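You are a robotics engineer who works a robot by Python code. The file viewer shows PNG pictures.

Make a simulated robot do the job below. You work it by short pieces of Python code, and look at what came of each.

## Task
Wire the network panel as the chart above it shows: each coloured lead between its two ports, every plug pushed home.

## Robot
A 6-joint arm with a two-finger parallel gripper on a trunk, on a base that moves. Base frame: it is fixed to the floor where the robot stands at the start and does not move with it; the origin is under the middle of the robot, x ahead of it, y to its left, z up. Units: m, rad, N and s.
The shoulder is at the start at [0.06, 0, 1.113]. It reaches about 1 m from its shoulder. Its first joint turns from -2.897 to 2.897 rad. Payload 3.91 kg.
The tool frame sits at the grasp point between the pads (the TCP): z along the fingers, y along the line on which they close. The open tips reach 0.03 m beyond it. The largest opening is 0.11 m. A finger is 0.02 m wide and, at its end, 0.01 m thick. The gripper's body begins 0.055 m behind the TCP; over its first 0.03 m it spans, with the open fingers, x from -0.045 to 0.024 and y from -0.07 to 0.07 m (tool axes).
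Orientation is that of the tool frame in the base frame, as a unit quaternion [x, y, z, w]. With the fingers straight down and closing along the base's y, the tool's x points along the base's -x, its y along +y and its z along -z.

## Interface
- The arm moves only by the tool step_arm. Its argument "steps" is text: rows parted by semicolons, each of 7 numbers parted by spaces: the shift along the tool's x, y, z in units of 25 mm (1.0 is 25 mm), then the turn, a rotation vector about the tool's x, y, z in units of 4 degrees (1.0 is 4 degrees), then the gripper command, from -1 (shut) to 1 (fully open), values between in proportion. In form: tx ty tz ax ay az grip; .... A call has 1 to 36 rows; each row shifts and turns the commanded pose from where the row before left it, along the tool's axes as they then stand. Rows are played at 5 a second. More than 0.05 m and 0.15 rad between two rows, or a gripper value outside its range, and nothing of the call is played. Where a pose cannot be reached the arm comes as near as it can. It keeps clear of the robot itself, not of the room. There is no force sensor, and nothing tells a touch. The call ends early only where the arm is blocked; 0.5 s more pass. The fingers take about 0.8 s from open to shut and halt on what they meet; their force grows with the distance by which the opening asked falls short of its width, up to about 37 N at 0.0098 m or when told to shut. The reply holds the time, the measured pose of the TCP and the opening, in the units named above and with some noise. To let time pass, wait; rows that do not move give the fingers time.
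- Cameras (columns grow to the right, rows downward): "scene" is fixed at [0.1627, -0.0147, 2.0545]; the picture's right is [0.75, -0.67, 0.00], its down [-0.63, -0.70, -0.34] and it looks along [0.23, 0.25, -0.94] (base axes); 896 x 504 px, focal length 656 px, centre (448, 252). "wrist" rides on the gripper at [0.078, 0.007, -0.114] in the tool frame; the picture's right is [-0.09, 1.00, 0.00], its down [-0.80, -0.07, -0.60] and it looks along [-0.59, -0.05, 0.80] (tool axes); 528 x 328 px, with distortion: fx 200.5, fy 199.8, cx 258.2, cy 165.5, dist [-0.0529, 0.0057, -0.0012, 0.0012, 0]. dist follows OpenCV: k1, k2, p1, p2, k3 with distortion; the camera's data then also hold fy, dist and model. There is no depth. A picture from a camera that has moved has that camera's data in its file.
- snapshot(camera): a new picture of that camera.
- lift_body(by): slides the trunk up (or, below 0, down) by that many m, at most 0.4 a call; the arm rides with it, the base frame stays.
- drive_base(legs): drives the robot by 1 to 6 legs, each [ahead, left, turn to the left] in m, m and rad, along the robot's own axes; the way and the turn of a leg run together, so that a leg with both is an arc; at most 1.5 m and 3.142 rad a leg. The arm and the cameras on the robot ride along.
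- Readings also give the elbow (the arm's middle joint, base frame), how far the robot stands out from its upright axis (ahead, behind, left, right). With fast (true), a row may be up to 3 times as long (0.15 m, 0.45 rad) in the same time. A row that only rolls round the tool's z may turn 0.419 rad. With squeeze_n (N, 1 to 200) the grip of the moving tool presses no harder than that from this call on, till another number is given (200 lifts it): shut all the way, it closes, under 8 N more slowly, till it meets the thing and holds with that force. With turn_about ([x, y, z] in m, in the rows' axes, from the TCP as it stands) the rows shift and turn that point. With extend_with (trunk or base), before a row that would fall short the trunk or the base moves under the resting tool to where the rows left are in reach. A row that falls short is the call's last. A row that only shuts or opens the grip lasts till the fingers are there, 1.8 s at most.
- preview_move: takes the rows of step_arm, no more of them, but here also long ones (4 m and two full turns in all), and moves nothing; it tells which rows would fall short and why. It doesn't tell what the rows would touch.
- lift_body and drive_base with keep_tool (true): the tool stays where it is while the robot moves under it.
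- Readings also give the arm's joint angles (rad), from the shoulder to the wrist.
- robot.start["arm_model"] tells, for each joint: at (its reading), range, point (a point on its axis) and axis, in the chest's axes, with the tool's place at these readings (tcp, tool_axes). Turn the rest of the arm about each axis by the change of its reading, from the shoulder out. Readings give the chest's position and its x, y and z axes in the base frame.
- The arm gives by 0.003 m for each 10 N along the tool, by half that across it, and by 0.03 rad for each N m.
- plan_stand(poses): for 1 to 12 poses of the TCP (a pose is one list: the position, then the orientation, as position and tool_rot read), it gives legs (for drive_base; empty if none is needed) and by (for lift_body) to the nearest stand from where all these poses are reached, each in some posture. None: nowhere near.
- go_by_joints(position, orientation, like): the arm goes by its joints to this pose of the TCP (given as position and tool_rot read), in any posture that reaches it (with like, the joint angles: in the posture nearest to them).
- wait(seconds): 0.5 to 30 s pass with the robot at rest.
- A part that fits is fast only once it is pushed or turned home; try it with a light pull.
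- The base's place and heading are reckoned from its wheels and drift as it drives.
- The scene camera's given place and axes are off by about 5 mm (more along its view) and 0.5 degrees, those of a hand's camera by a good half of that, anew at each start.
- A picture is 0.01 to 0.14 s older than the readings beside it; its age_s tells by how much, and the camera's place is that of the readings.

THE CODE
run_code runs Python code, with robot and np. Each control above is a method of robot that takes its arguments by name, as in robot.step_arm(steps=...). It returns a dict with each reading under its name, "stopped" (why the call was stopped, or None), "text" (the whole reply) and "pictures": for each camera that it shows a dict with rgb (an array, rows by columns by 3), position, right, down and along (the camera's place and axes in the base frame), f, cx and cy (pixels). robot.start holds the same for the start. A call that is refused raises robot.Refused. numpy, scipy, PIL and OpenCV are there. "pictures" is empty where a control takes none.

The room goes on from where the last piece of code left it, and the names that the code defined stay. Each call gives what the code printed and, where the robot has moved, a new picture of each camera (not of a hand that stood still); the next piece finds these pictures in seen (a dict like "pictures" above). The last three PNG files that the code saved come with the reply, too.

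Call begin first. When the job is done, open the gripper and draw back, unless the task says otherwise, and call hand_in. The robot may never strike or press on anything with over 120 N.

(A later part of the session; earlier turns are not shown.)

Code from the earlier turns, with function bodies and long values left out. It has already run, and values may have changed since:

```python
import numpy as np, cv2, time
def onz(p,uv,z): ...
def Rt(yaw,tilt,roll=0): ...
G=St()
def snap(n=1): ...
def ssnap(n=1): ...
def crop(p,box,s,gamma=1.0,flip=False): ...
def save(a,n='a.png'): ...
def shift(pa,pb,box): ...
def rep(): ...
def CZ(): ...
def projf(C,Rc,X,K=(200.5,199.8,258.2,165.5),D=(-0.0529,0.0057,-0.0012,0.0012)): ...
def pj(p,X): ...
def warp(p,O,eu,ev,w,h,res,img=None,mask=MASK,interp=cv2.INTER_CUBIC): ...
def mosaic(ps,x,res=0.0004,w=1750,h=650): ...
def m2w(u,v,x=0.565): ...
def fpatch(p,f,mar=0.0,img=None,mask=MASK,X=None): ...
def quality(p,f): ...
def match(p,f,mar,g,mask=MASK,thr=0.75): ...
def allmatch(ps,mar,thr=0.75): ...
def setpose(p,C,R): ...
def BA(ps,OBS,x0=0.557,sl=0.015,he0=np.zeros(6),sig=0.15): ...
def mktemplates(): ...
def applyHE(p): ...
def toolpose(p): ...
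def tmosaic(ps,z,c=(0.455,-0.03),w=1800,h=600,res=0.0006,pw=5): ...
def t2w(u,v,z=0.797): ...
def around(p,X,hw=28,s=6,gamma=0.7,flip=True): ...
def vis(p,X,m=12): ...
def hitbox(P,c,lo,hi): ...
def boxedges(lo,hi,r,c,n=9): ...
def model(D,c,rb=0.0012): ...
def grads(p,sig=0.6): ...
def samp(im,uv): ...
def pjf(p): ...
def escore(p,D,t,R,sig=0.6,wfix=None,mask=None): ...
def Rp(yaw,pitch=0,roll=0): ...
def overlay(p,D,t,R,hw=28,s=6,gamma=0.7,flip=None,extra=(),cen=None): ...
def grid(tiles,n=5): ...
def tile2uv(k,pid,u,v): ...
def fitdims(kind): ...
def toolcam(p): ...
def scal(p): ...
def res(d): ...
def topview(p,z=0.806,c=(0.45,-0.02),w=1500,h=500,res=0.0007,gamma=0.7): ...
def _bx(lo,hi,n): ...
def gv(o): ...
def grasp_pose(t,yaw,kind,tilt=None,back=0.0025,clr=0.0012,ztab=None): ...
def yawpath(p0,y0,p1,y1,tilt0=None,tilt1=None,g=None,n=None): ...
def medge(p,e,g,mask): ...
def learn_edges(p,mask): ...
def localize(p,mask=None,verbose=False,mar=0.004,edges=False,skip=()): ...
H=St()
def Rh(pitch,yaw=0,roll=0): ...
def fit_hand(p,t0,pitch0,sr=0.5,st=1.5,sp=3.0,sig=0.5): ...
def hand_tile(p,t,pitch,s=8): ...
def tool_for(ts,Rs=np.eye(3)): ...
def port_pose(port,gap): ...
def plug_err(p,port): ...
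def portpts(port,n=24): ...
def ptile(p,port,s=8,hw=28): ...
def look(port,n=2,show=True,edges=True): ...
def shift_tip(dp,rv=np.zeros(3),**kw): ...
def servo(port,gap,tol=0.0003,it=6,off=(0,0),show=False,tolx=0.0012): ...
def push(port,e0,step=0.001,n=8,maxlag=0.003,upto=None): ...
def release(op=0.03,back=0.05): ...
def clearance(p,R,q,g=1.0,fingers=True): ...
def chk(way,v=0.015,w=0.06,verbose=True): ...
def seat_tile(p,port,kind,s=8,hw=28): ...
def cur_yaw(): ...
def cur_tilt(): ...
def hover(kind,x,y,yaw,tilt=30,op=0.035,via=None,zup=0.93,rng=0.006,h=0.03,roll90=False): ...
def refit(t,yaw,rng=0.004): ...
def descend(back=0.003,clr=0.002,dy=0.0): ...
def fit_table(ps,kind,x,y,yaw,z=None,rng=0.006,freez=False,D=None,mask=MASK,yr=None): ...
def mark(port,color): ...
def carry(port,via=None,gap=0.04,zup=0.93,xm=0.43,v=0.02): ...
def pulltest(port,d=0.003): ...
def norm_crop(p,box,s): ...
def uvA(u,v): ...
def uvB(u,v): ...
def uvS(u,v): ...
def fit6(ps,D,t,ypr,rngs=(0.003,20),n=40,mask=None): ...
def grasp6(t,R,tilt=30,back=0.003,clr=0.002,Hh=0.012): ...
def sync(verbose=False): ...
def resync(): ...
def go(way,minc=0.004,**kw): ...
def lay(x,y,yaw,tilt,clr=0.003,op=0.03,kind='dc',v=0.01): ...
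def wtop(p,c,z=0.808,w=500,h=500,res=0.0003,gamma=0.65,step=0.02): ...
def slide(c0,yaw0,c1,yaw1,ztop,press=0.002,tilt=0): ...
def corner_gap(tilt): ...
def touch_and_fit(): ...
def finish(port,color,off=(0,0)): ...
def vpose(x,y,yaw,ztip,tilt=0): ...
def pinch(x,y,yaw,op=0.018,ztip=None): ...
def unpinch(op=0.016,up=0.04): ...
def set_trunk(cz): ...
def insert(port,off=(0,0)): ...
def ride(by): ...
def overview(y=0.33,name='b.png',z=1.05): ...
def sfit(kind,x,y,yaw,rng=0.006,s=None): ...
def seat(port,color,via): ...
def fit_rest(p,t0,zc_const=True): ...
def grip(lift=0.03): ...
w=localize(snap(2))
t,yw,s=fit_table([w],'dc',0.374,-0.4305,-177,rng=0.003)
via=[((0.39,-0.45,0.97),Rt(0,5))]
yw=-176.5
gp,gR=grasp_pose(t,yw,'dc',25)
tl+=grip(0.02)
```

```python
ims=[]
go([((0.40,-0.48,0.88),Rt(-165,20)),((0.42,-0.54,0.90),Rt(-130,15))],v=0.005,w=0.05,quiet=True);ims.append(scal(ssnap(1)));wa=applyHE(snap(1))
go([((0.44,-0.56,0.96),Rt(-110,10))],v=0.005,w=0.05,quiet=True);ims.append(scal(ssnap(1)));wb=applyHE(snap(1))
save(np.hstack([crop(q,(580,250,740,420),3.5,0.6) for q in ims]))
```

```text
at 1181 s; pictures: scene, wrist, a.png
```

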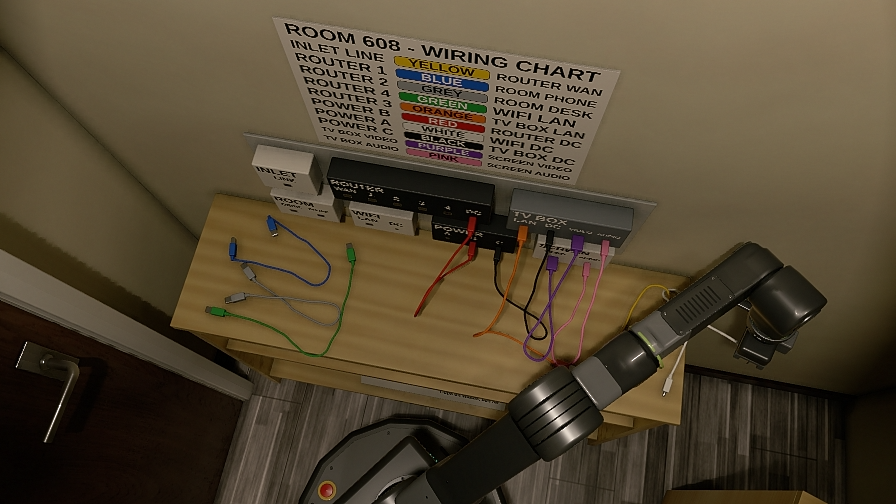

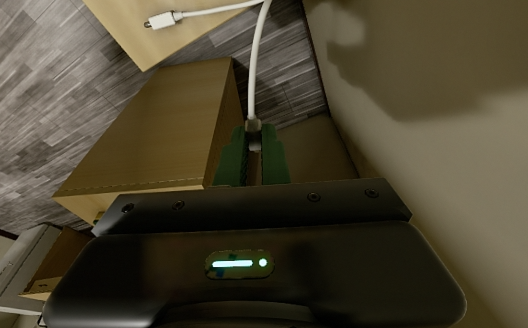

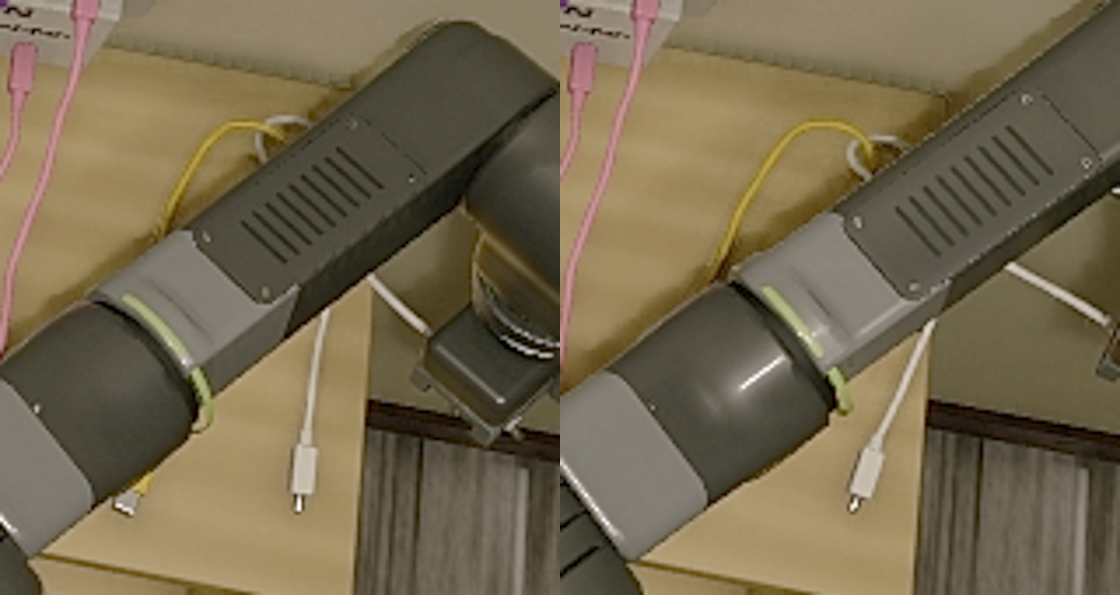

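```python
go([((0.45,-0.50,0.99),Rt(-80,5)),((0.48,-0.45,1.02),Rt(-40,3)),((0.50,-0.44,1.05),Rt(-10,0))],v=0.005,w=0.05,quiet=True);ws=[applyHE(snap(1))]
ride(0.05);ws.append(applyHE(snap(1)))
ride(0.05);ws.append(applyHE(snap(1)))
save(np.hstack([crop(q,(190,0,330,130),3.8,0.6,True) for q in ws]))
```

```text
at 1194 s; pictures: scene, wrist, a.png
```

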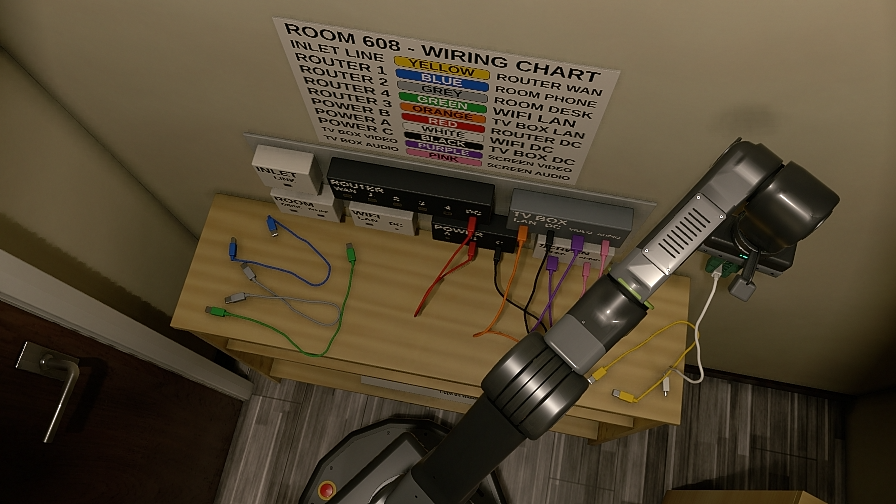

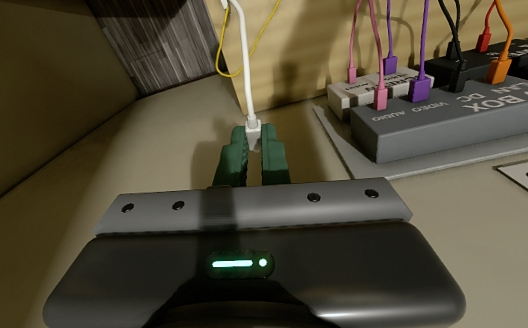

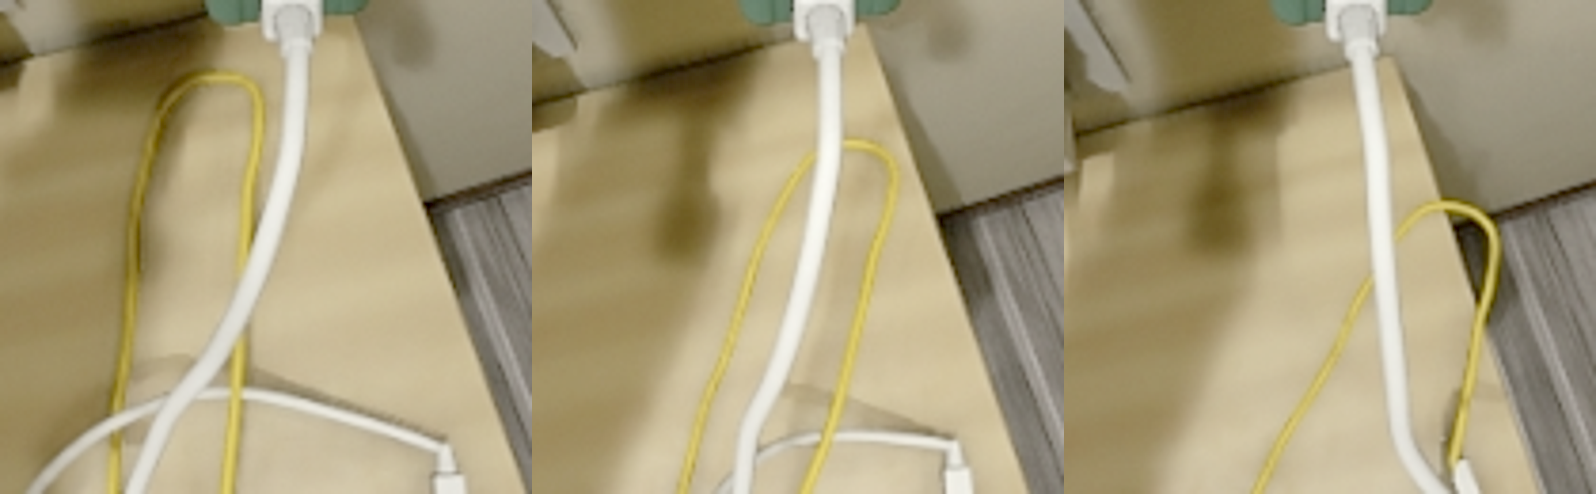

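```python
resync()
print(G.p, G.cp, G.open, cur_yaw(), CZ())
import inspect
s=robot.snapshot(camera='scene')['pictures']['scene']
w=robot.snapshot(camera='wrist')['pictures']['wrist']
from PIL import Image
a=Image.fromarray(s['rgb']).crop((520,220,780,440)).resize((1300,1100),Image.LANCZOS); a.save('a.png')
a=Image.fromarray(w['rgb']).resize((1320,820),Image.LANCZOS); a.save('b.png')
```

```text
[ 0.4998 -0.4403  1.1502] [ 0.4998 -0.4403  1.1502] 0.0109 -10.206872604469307 0.9
at 1194 s; pictures: a.png, b.png
```

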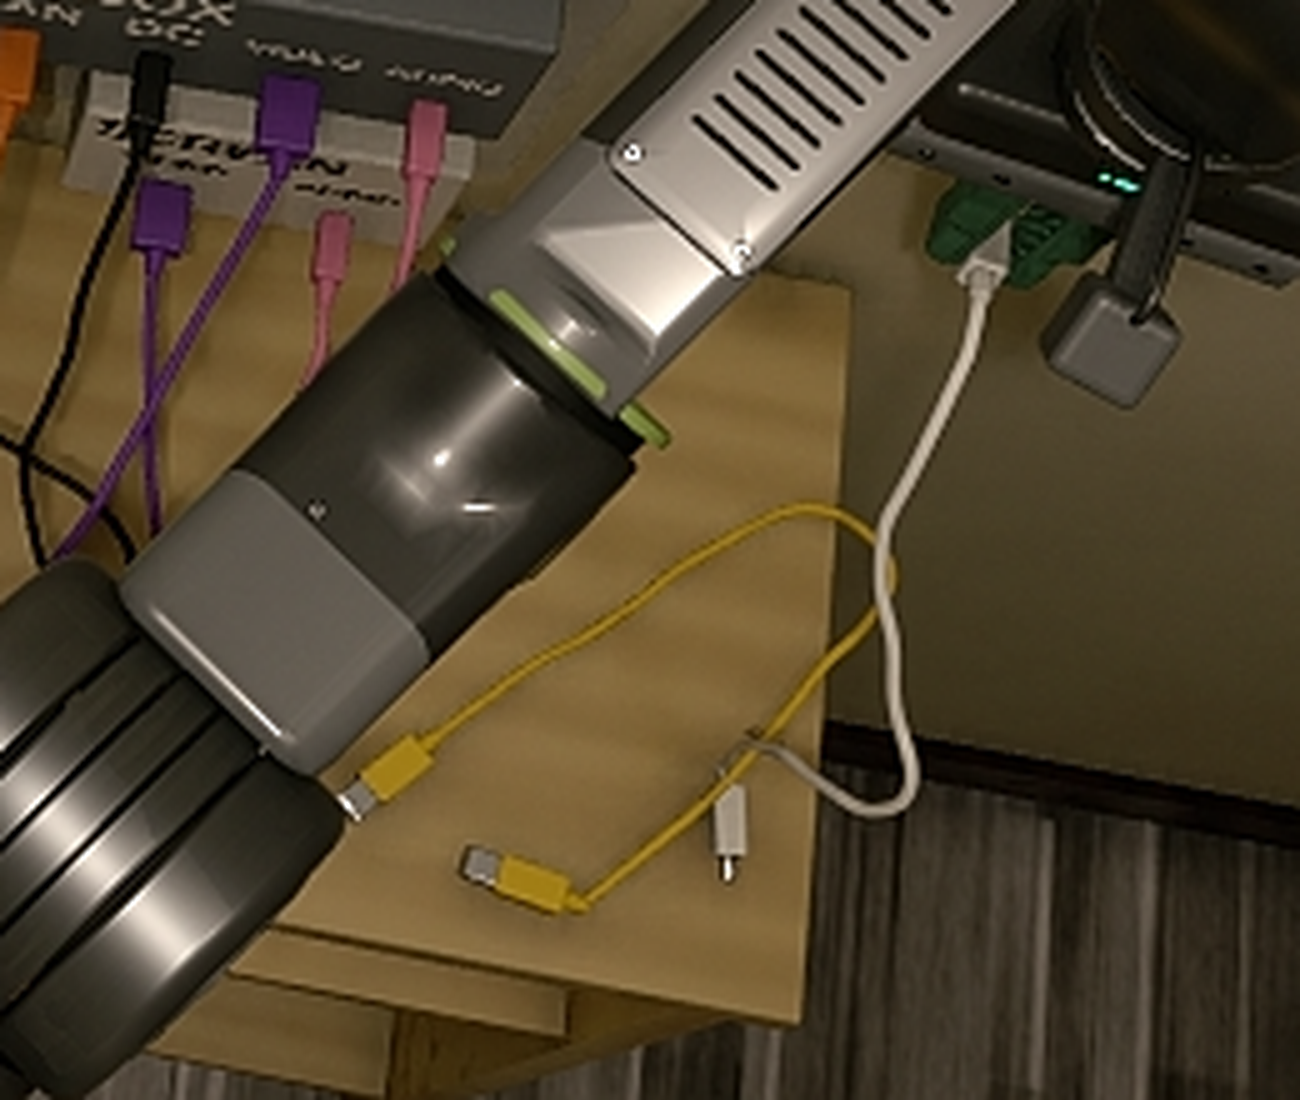

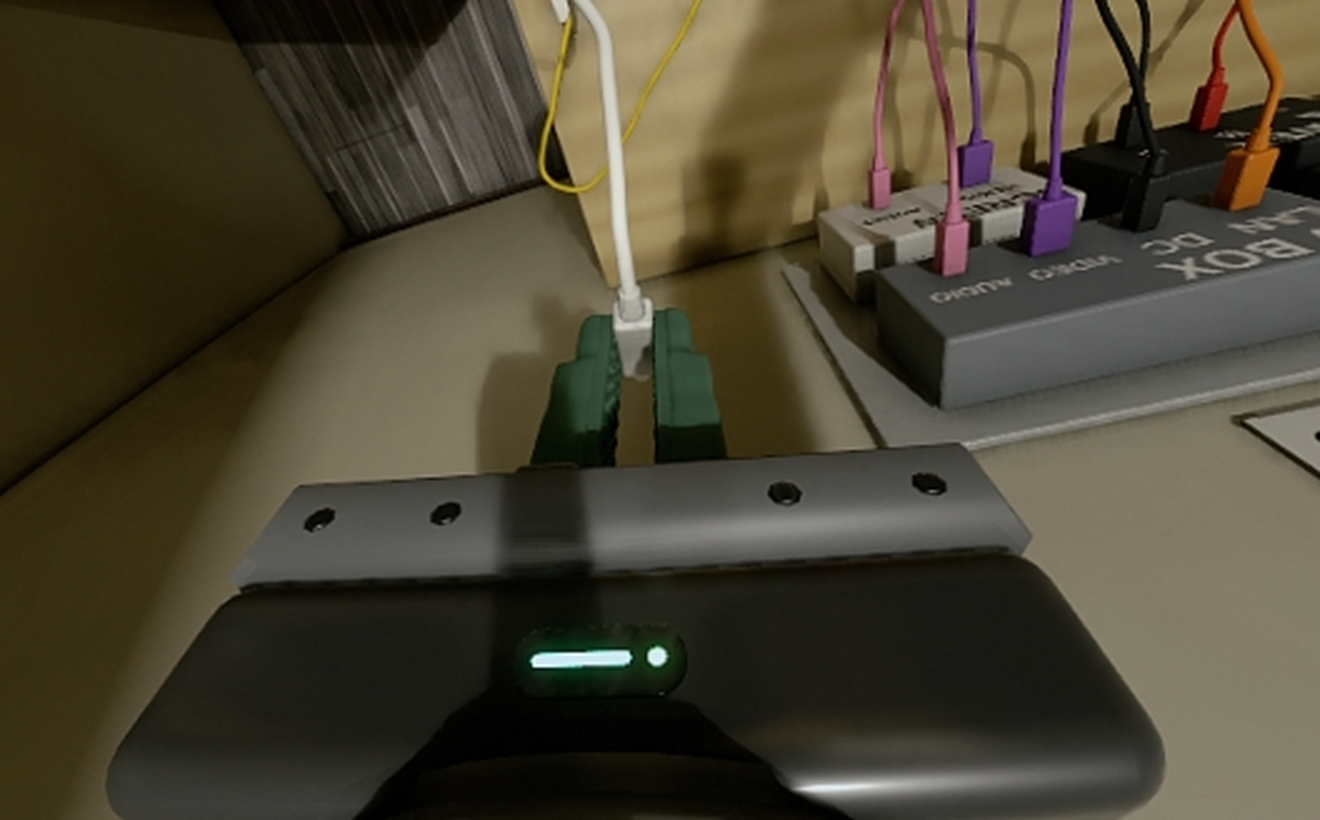

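```python
s=ssnap(6)
a=crop(s,(640,345,720,405),16,0.8); save(a,'a.png')
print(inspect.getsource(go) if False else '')
```

```text
at 1194 s; pictures: a.png
```

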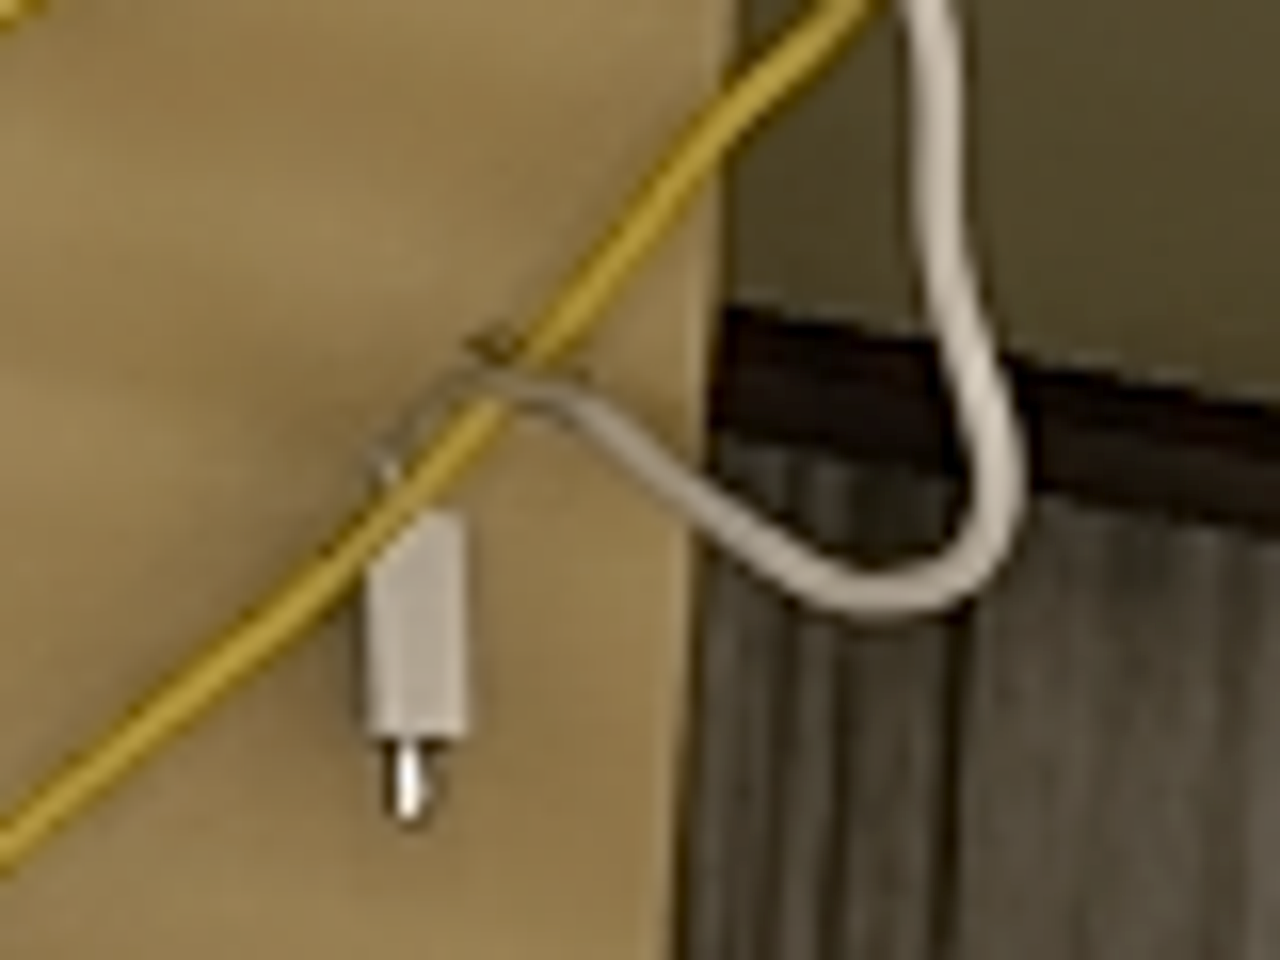

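```python
r=go([(np.array([0.505,-0.39,1.18]),Rt(-10,0))],v=0.005)
s=ssnap(3)
a=crop(s,(560,240,760,440),6,0.8); save(a,'a.png')
```

```text
clear 0.005 wall 1 sv 0.085 qmin [-0.09  0.68  0.    0.41 -0.    2.01 -0.43] qmax [-0.04  0.72  0.    0.42 -0.    2.04 -0.37] JOINT LIMIT
Traceback (most recent call last):
  File "code117", line 1, in <module>
    r=go([(np.array([0.505,-0.39,1.18]),Rt(-10,0))],v=0.005)
  File "code51", line 14, in go
    if c<minc: chk(way); raise Halt('clearance')
                         ^^^^^^^^^^^^^^^^^^^^^^^
Halt: clearance
at 1194 s; pictures: none, as the robot has not moved
```

```python
print(G.q)
chk([(np.array([0.505,-0.39,1.15]),Rt(-10,0))])
chk([(np.array([0.505,-0.39,1.15]),Rt(-10,10))])
chk([(np.array([0.505,-0.39,1.18]),Rt(-10,12))])
```

```text
[-0.019  0.738  0.     0.4    0.     2.002 -0.443]
clear 0.005 wall 1 sv 0.088 qmin [-0.09  0.65  0.    0.44 -0.    1.94 -0.43] qmax [-0.04  0.72  0.    0.56 -0.    1.98 -0.37] 
clear 0.015 wall 1 sv 0.093 qmin [-0.07  0.55  0.    0.49  0.02  1.72 -0.43] qmax [-0.03  0.69  0.    0.7   0.07  1.93 -0.38] 
clear 0.017 wall 1 sv 0.090 qmin [-0.07  0.55  0.    0.46  0.02  1.77 -0.42] qmax [-0.03  0.69  0.    0.62  0.08  1.94 -0.38]
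at 1194 s; pictures: none, as the robot has not moved
```

```python
r=go([(np.array([0.50,-0.39,1.18]),Rt(-10,12))],v=0.005,w=0.02)
s=ssnap(3)
a=crop(s,(560,240,760,440),6,0.8); save(a,'a.png')
```

```text
at [ 0.5006 -0.39    1.1801] err [ 0.56 -0.    0.1 ] [0.1  0.03 0.21] open 0.0109
at 1197 s; pictures: scene, wrist, a.png
```

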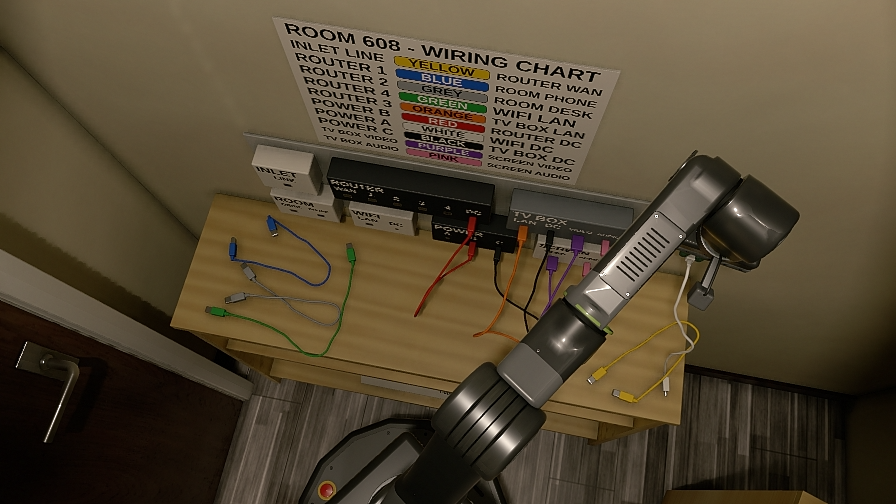

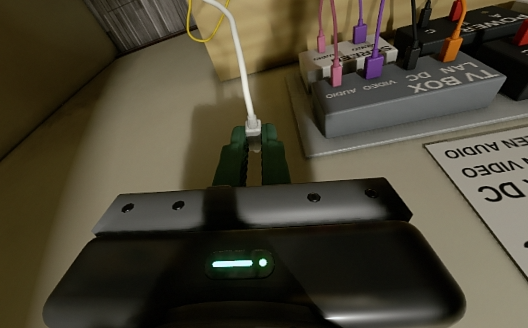

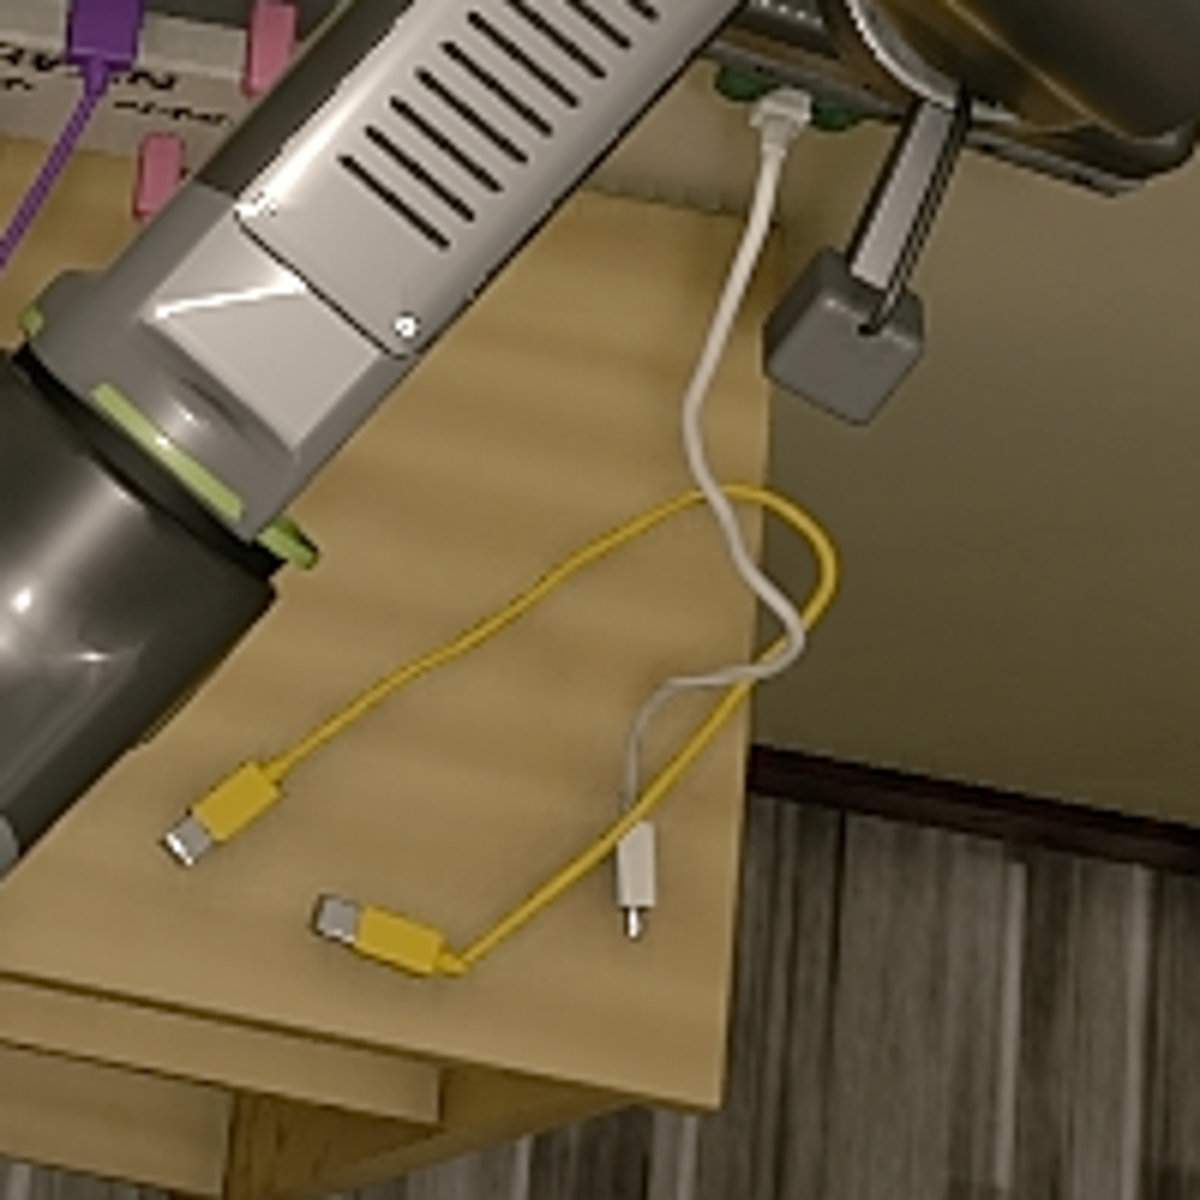

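```python
r=go([(np.array([0.505,-0.35,1.19]),Rt(-10,15))],v=0.004,w=0.02)
s=ssnap(3)
a=crop(s,(560,240,760,440),6,0.8); save(a,'a.png')
```

```text
at [ 0.5057 -0.3509  1.191 ] err [ 0.7  -0.94  1.  ] [0.23 0.28 0.05] open 0.0109
at 1200 s; pictures: scene, wrist, a.png
```

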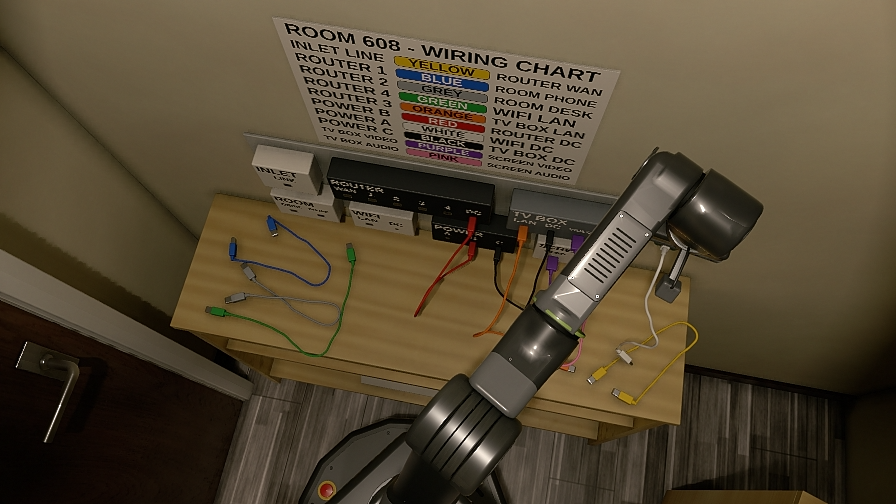

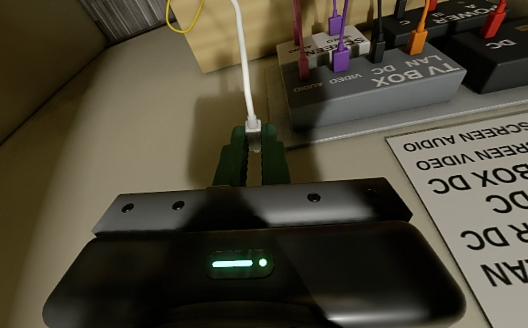

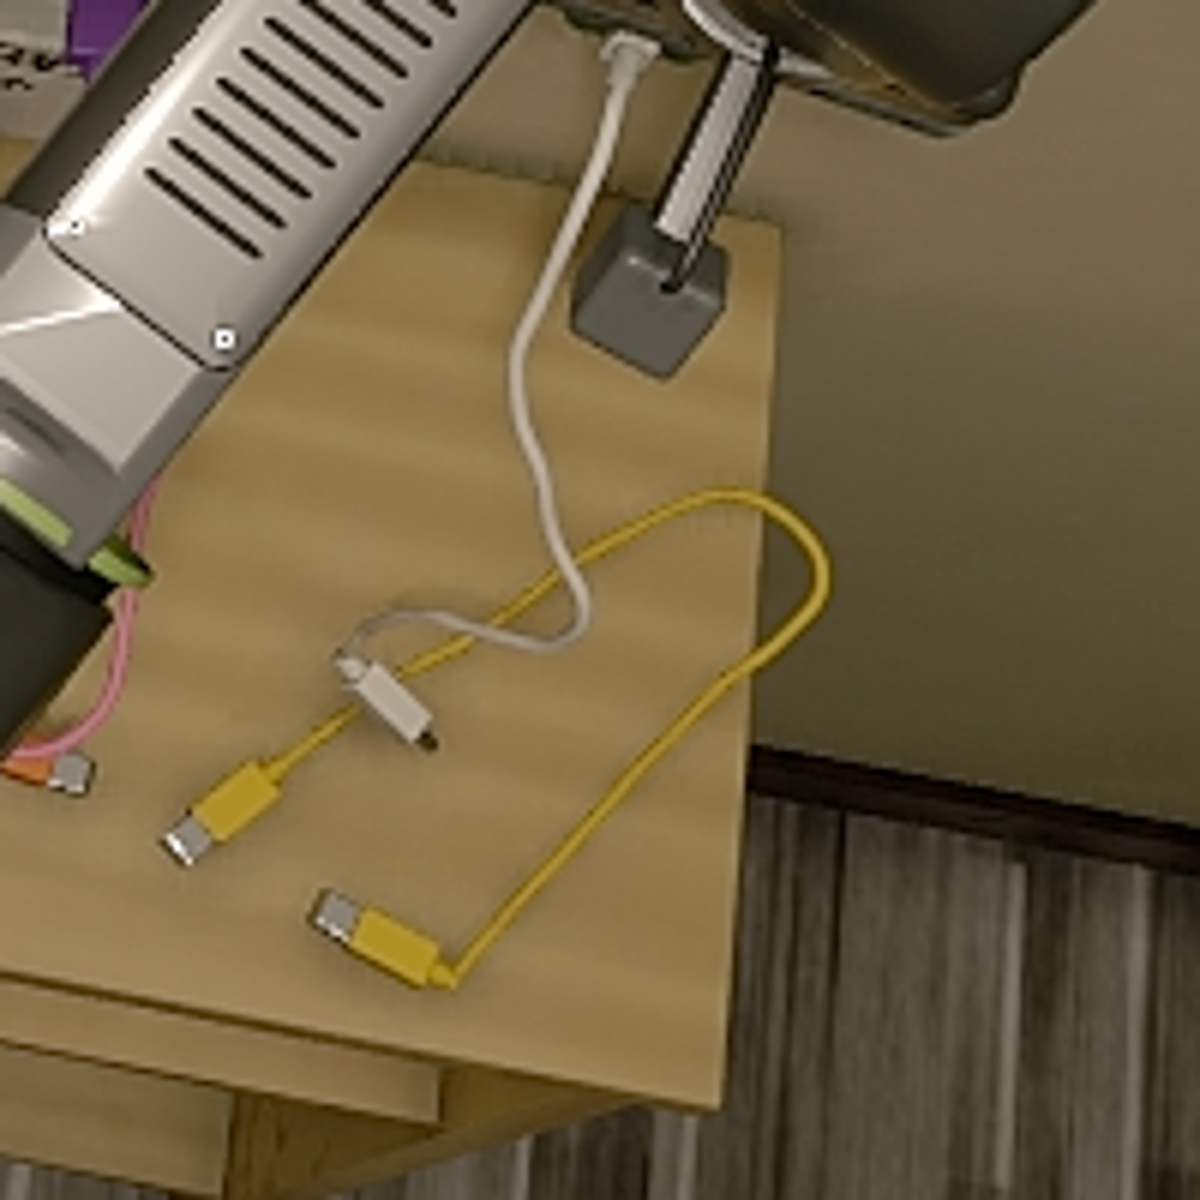

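```python
ride(0.06); print(G.p,CZ())
ride(0.06); print(G.p,CZ())
ride(0.06); print(G.p,CZ())
robot.wait(seconds=2)
s=ssnap(2)
a=crop(s,(560,200,760,440),5,0.8); save(a,'a.png')
```

```text
[ 0.5057 -0.3501  1.2486] 0.9614
[ 0.5061 -0.3505  1.3084] 1.019
[ 0.506  -0.3498  1.3702] 1.0822
at 1206 s; pictures: scene, wrist, a.png
```

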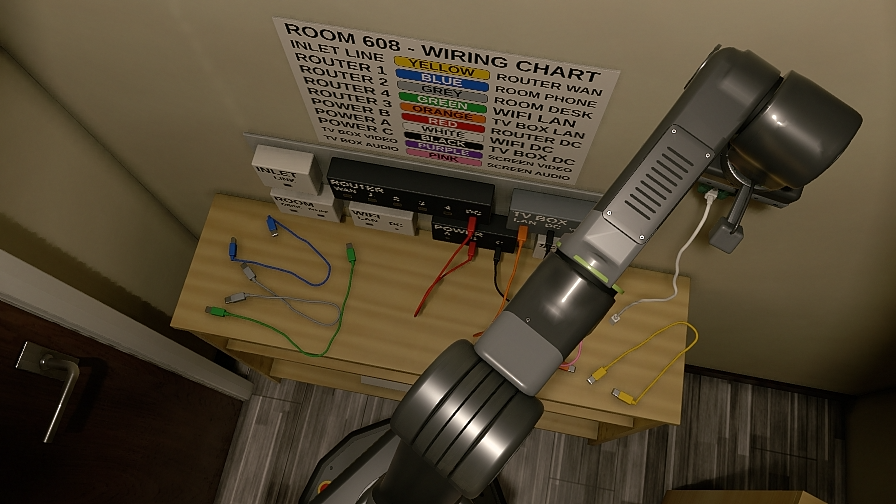

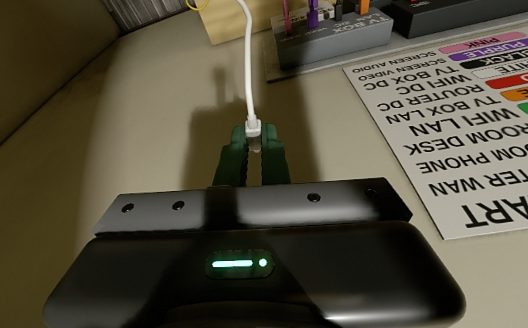

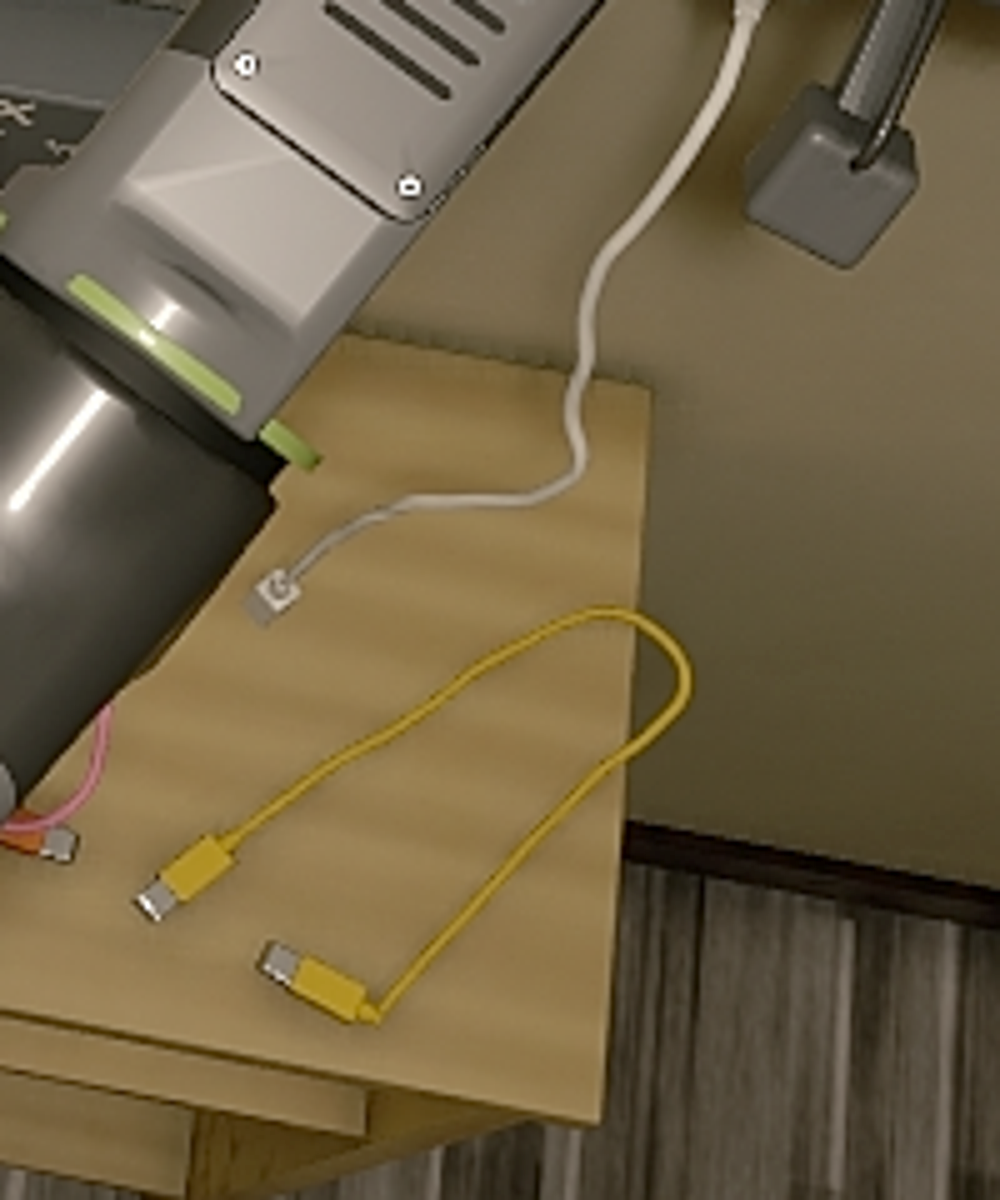

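```python
ride(0.04); print(G.p,CZ())
z=G.cp[2]
way=[(np.array([0.47,-0.33,z]),Rt(-5,15)),(np.array([0.47,-0.1,z]),Rt(0,15)),(np.array([0.47,0.10,z]),Rt(0,15))]
chk(way)
```

```text
[ 0.5065 -0.3493  1.4092] 1.1222
clear 0.071 wall -4 sv 0.121 qmin [-1.16  0.12  0.    0.78 -0.13  1.59 -0.41] qmax [-0.11  0.43  0.    1.17  0.11  1.69  0.5 ]
at 1207 s; pictures: scene, wrist
```

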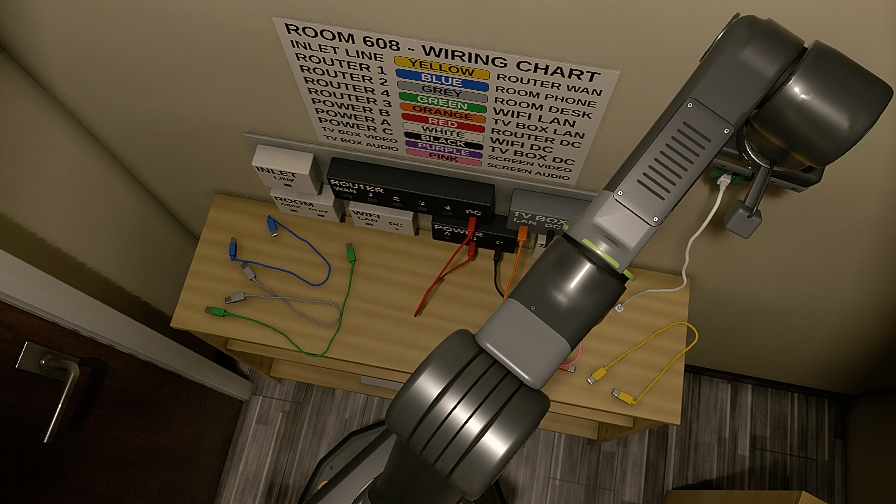

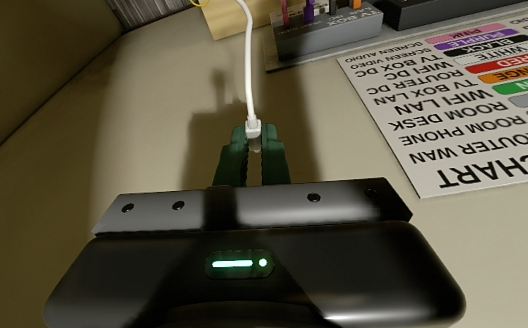

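```python
go(way,v=0.012,w=0.03)
go([(np.array([0.50,0.10,z]),Rt(0,18))],v=0.005,w=0.02)
robot.wait(seconds=3)
s=ssnap(2); w=snap(1)
a=crop(s,(250,100,600,400),3,0.8); save(a,'a.png')
```

```text
at [0.4676 0.1009 1.4084] err [-2.39  0.93 -0.8 ] [-0.3  -0.15 -0.02] open 0.0109
at [0.501  0.0987 1.4072] err [ 0.96 -1.34 -2.  ] [-0.14  0.09  0.14] open 0.0109
at 1223 s; pictures: scene, wrist, a.png
```

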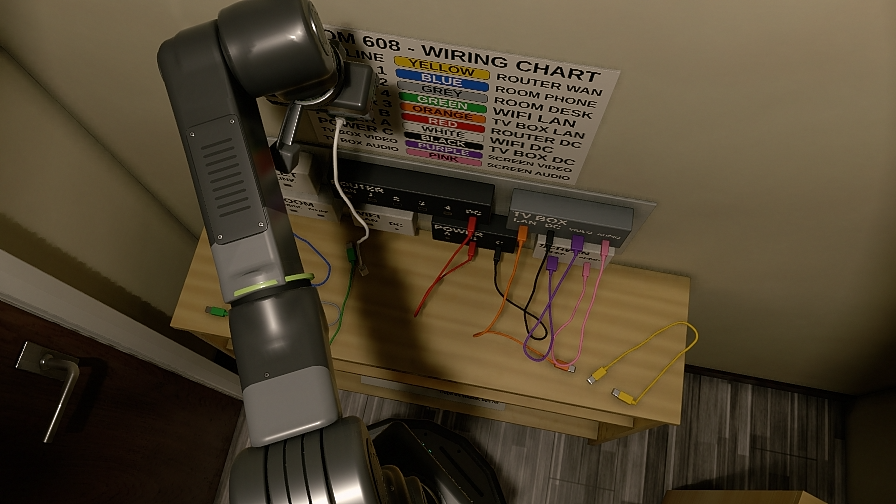

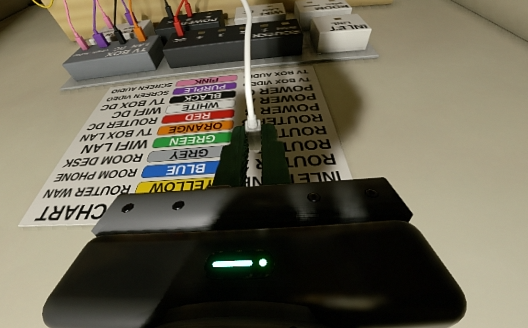

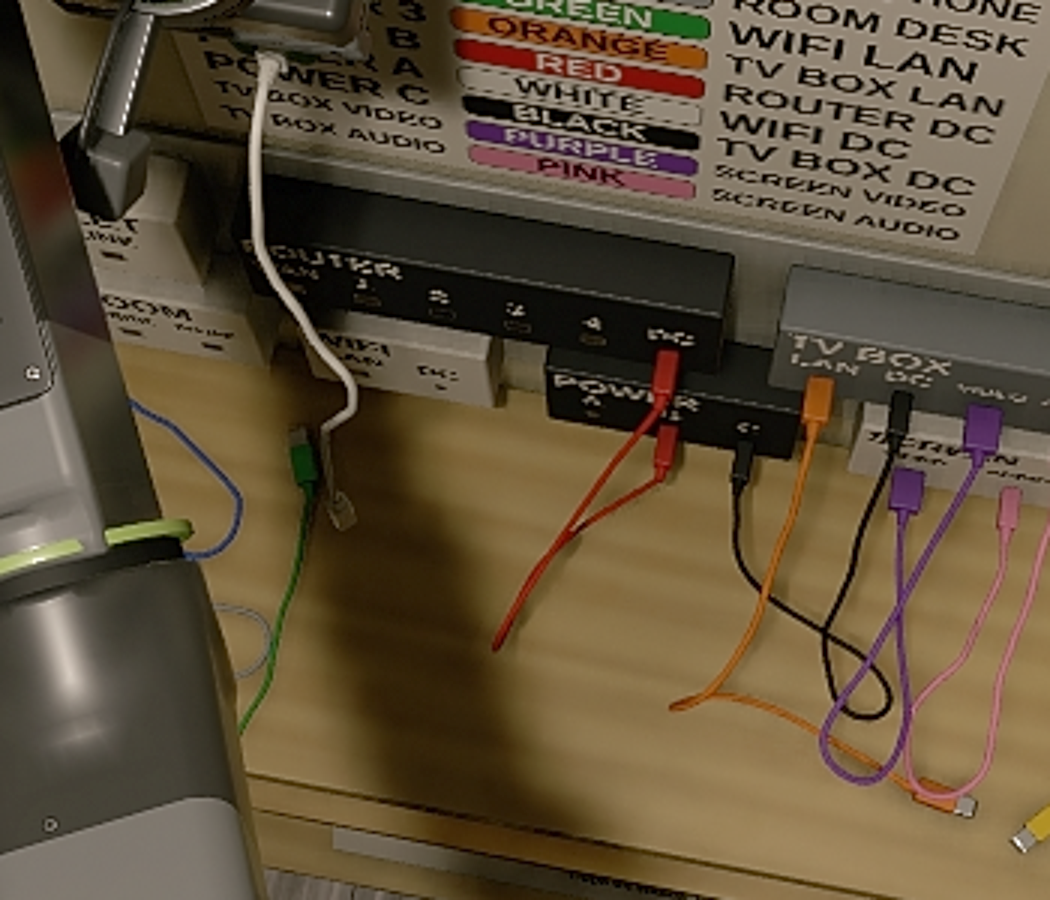

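```python
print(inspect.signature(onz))
s=scal(s)
for zz in (0.97,1.0,1.02): print(zz,onz(s,(364,271),zz))
```

```text
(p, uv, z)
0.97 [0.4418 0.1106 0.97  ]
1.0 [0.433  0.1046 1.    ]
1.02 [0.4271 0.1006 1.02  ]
at 1223 s; pictures: none, as the robot has not moved
```

```python
ride(-0.08); ride(-0.08); robot.wait(seconds=2); resync(); print(G.p,CZ())
s=scal(ssnap(2))
a=crop(s,(280,130,480,380),4,0.7); save(a,'a.png')
```

```text
[0.5017 0.099  1.2483] 0.9615
at 1229 s; pictures: scene, wrist, a.png
```

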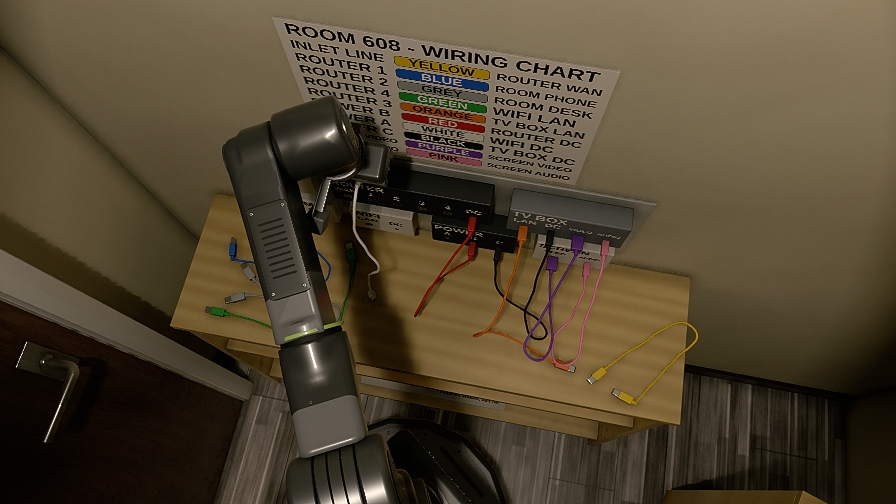

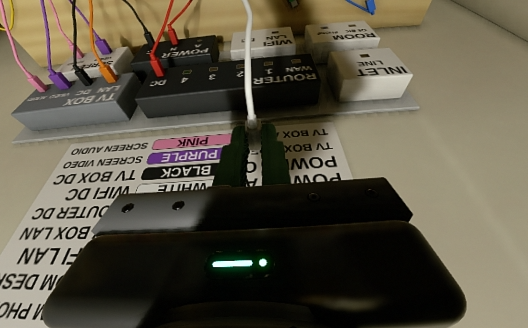

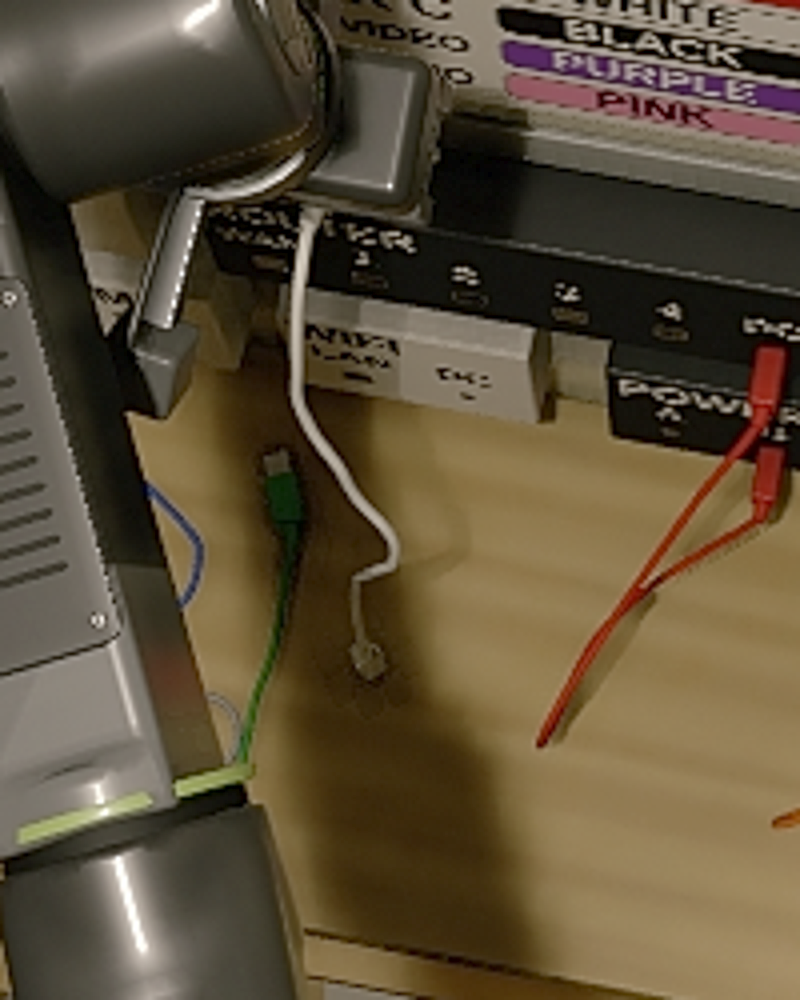

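```python
way=[(np.array([0.50,0.10,1.228]),Rt(0,18)),(np.array([0.46,0.10,1.205]),Rt(0,18)),(np.array([0.43,0.10,1.18]),Rt(0,18))]
go(way,v=0.004,w=0.02)
s=scal(ssnap(2))
a=crop(s,(280,130,480,380),4,0.7); save(a,'a.png')
```

```text
at [0.4294 0.0992 1.1802] err [-0.59 -0.81  0.2 ] [-0.14  0.09  0.14] open 0.0109
at 1235 s; pictures: scene, wrist, a.png
```

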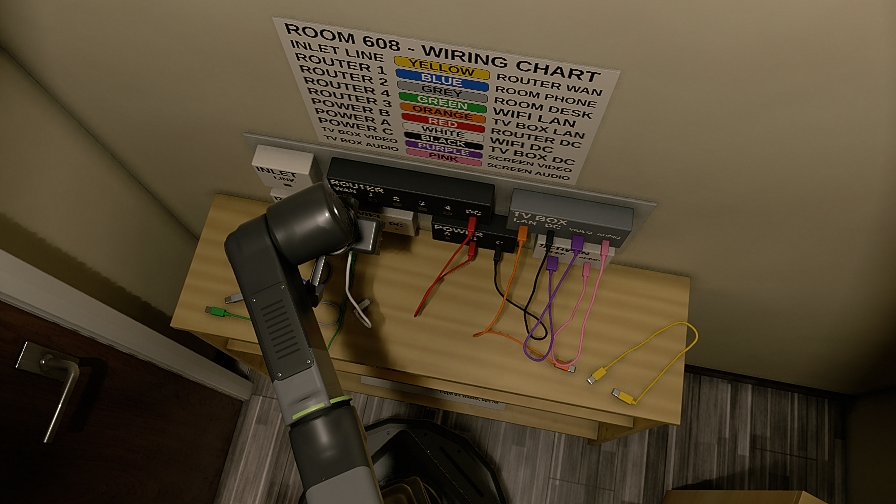

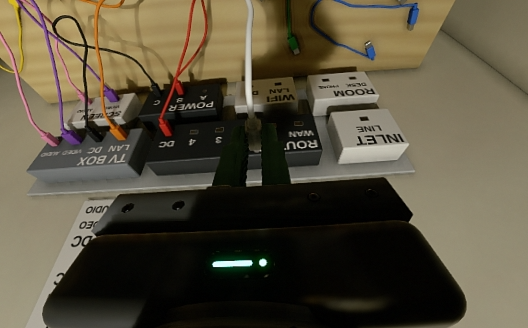

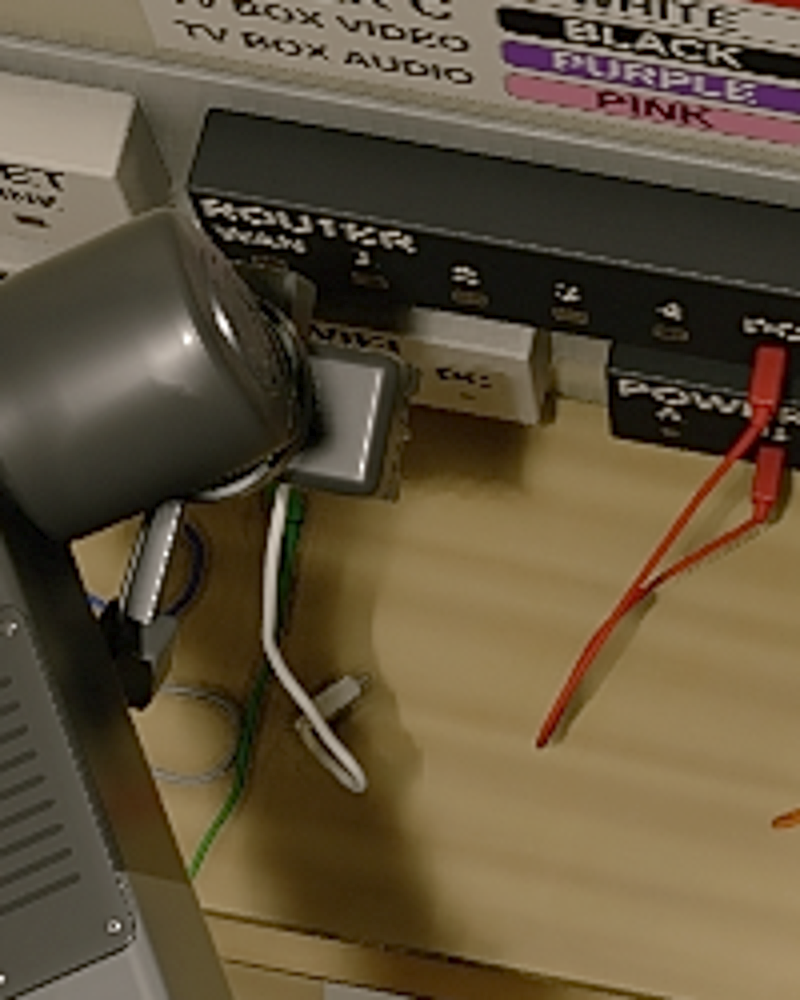

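```python
tl=[]
for i in range(3):
    ride(-0.05); resync(); print(G.p,CZ())
    s=scal(ssnap(2)); tl.append(crop(s,(300,220,460,400),4,0.6))
save(grid(tl),'a.png')
```

```text
[0.4289 0.1002 1.1297] 0.9135
[0.4292 0.099  1.0803] 0.8614
[0.4294 0.098  1.0311] 0.8117
at 1238 s; pictures: scene, wrist, a.png
```

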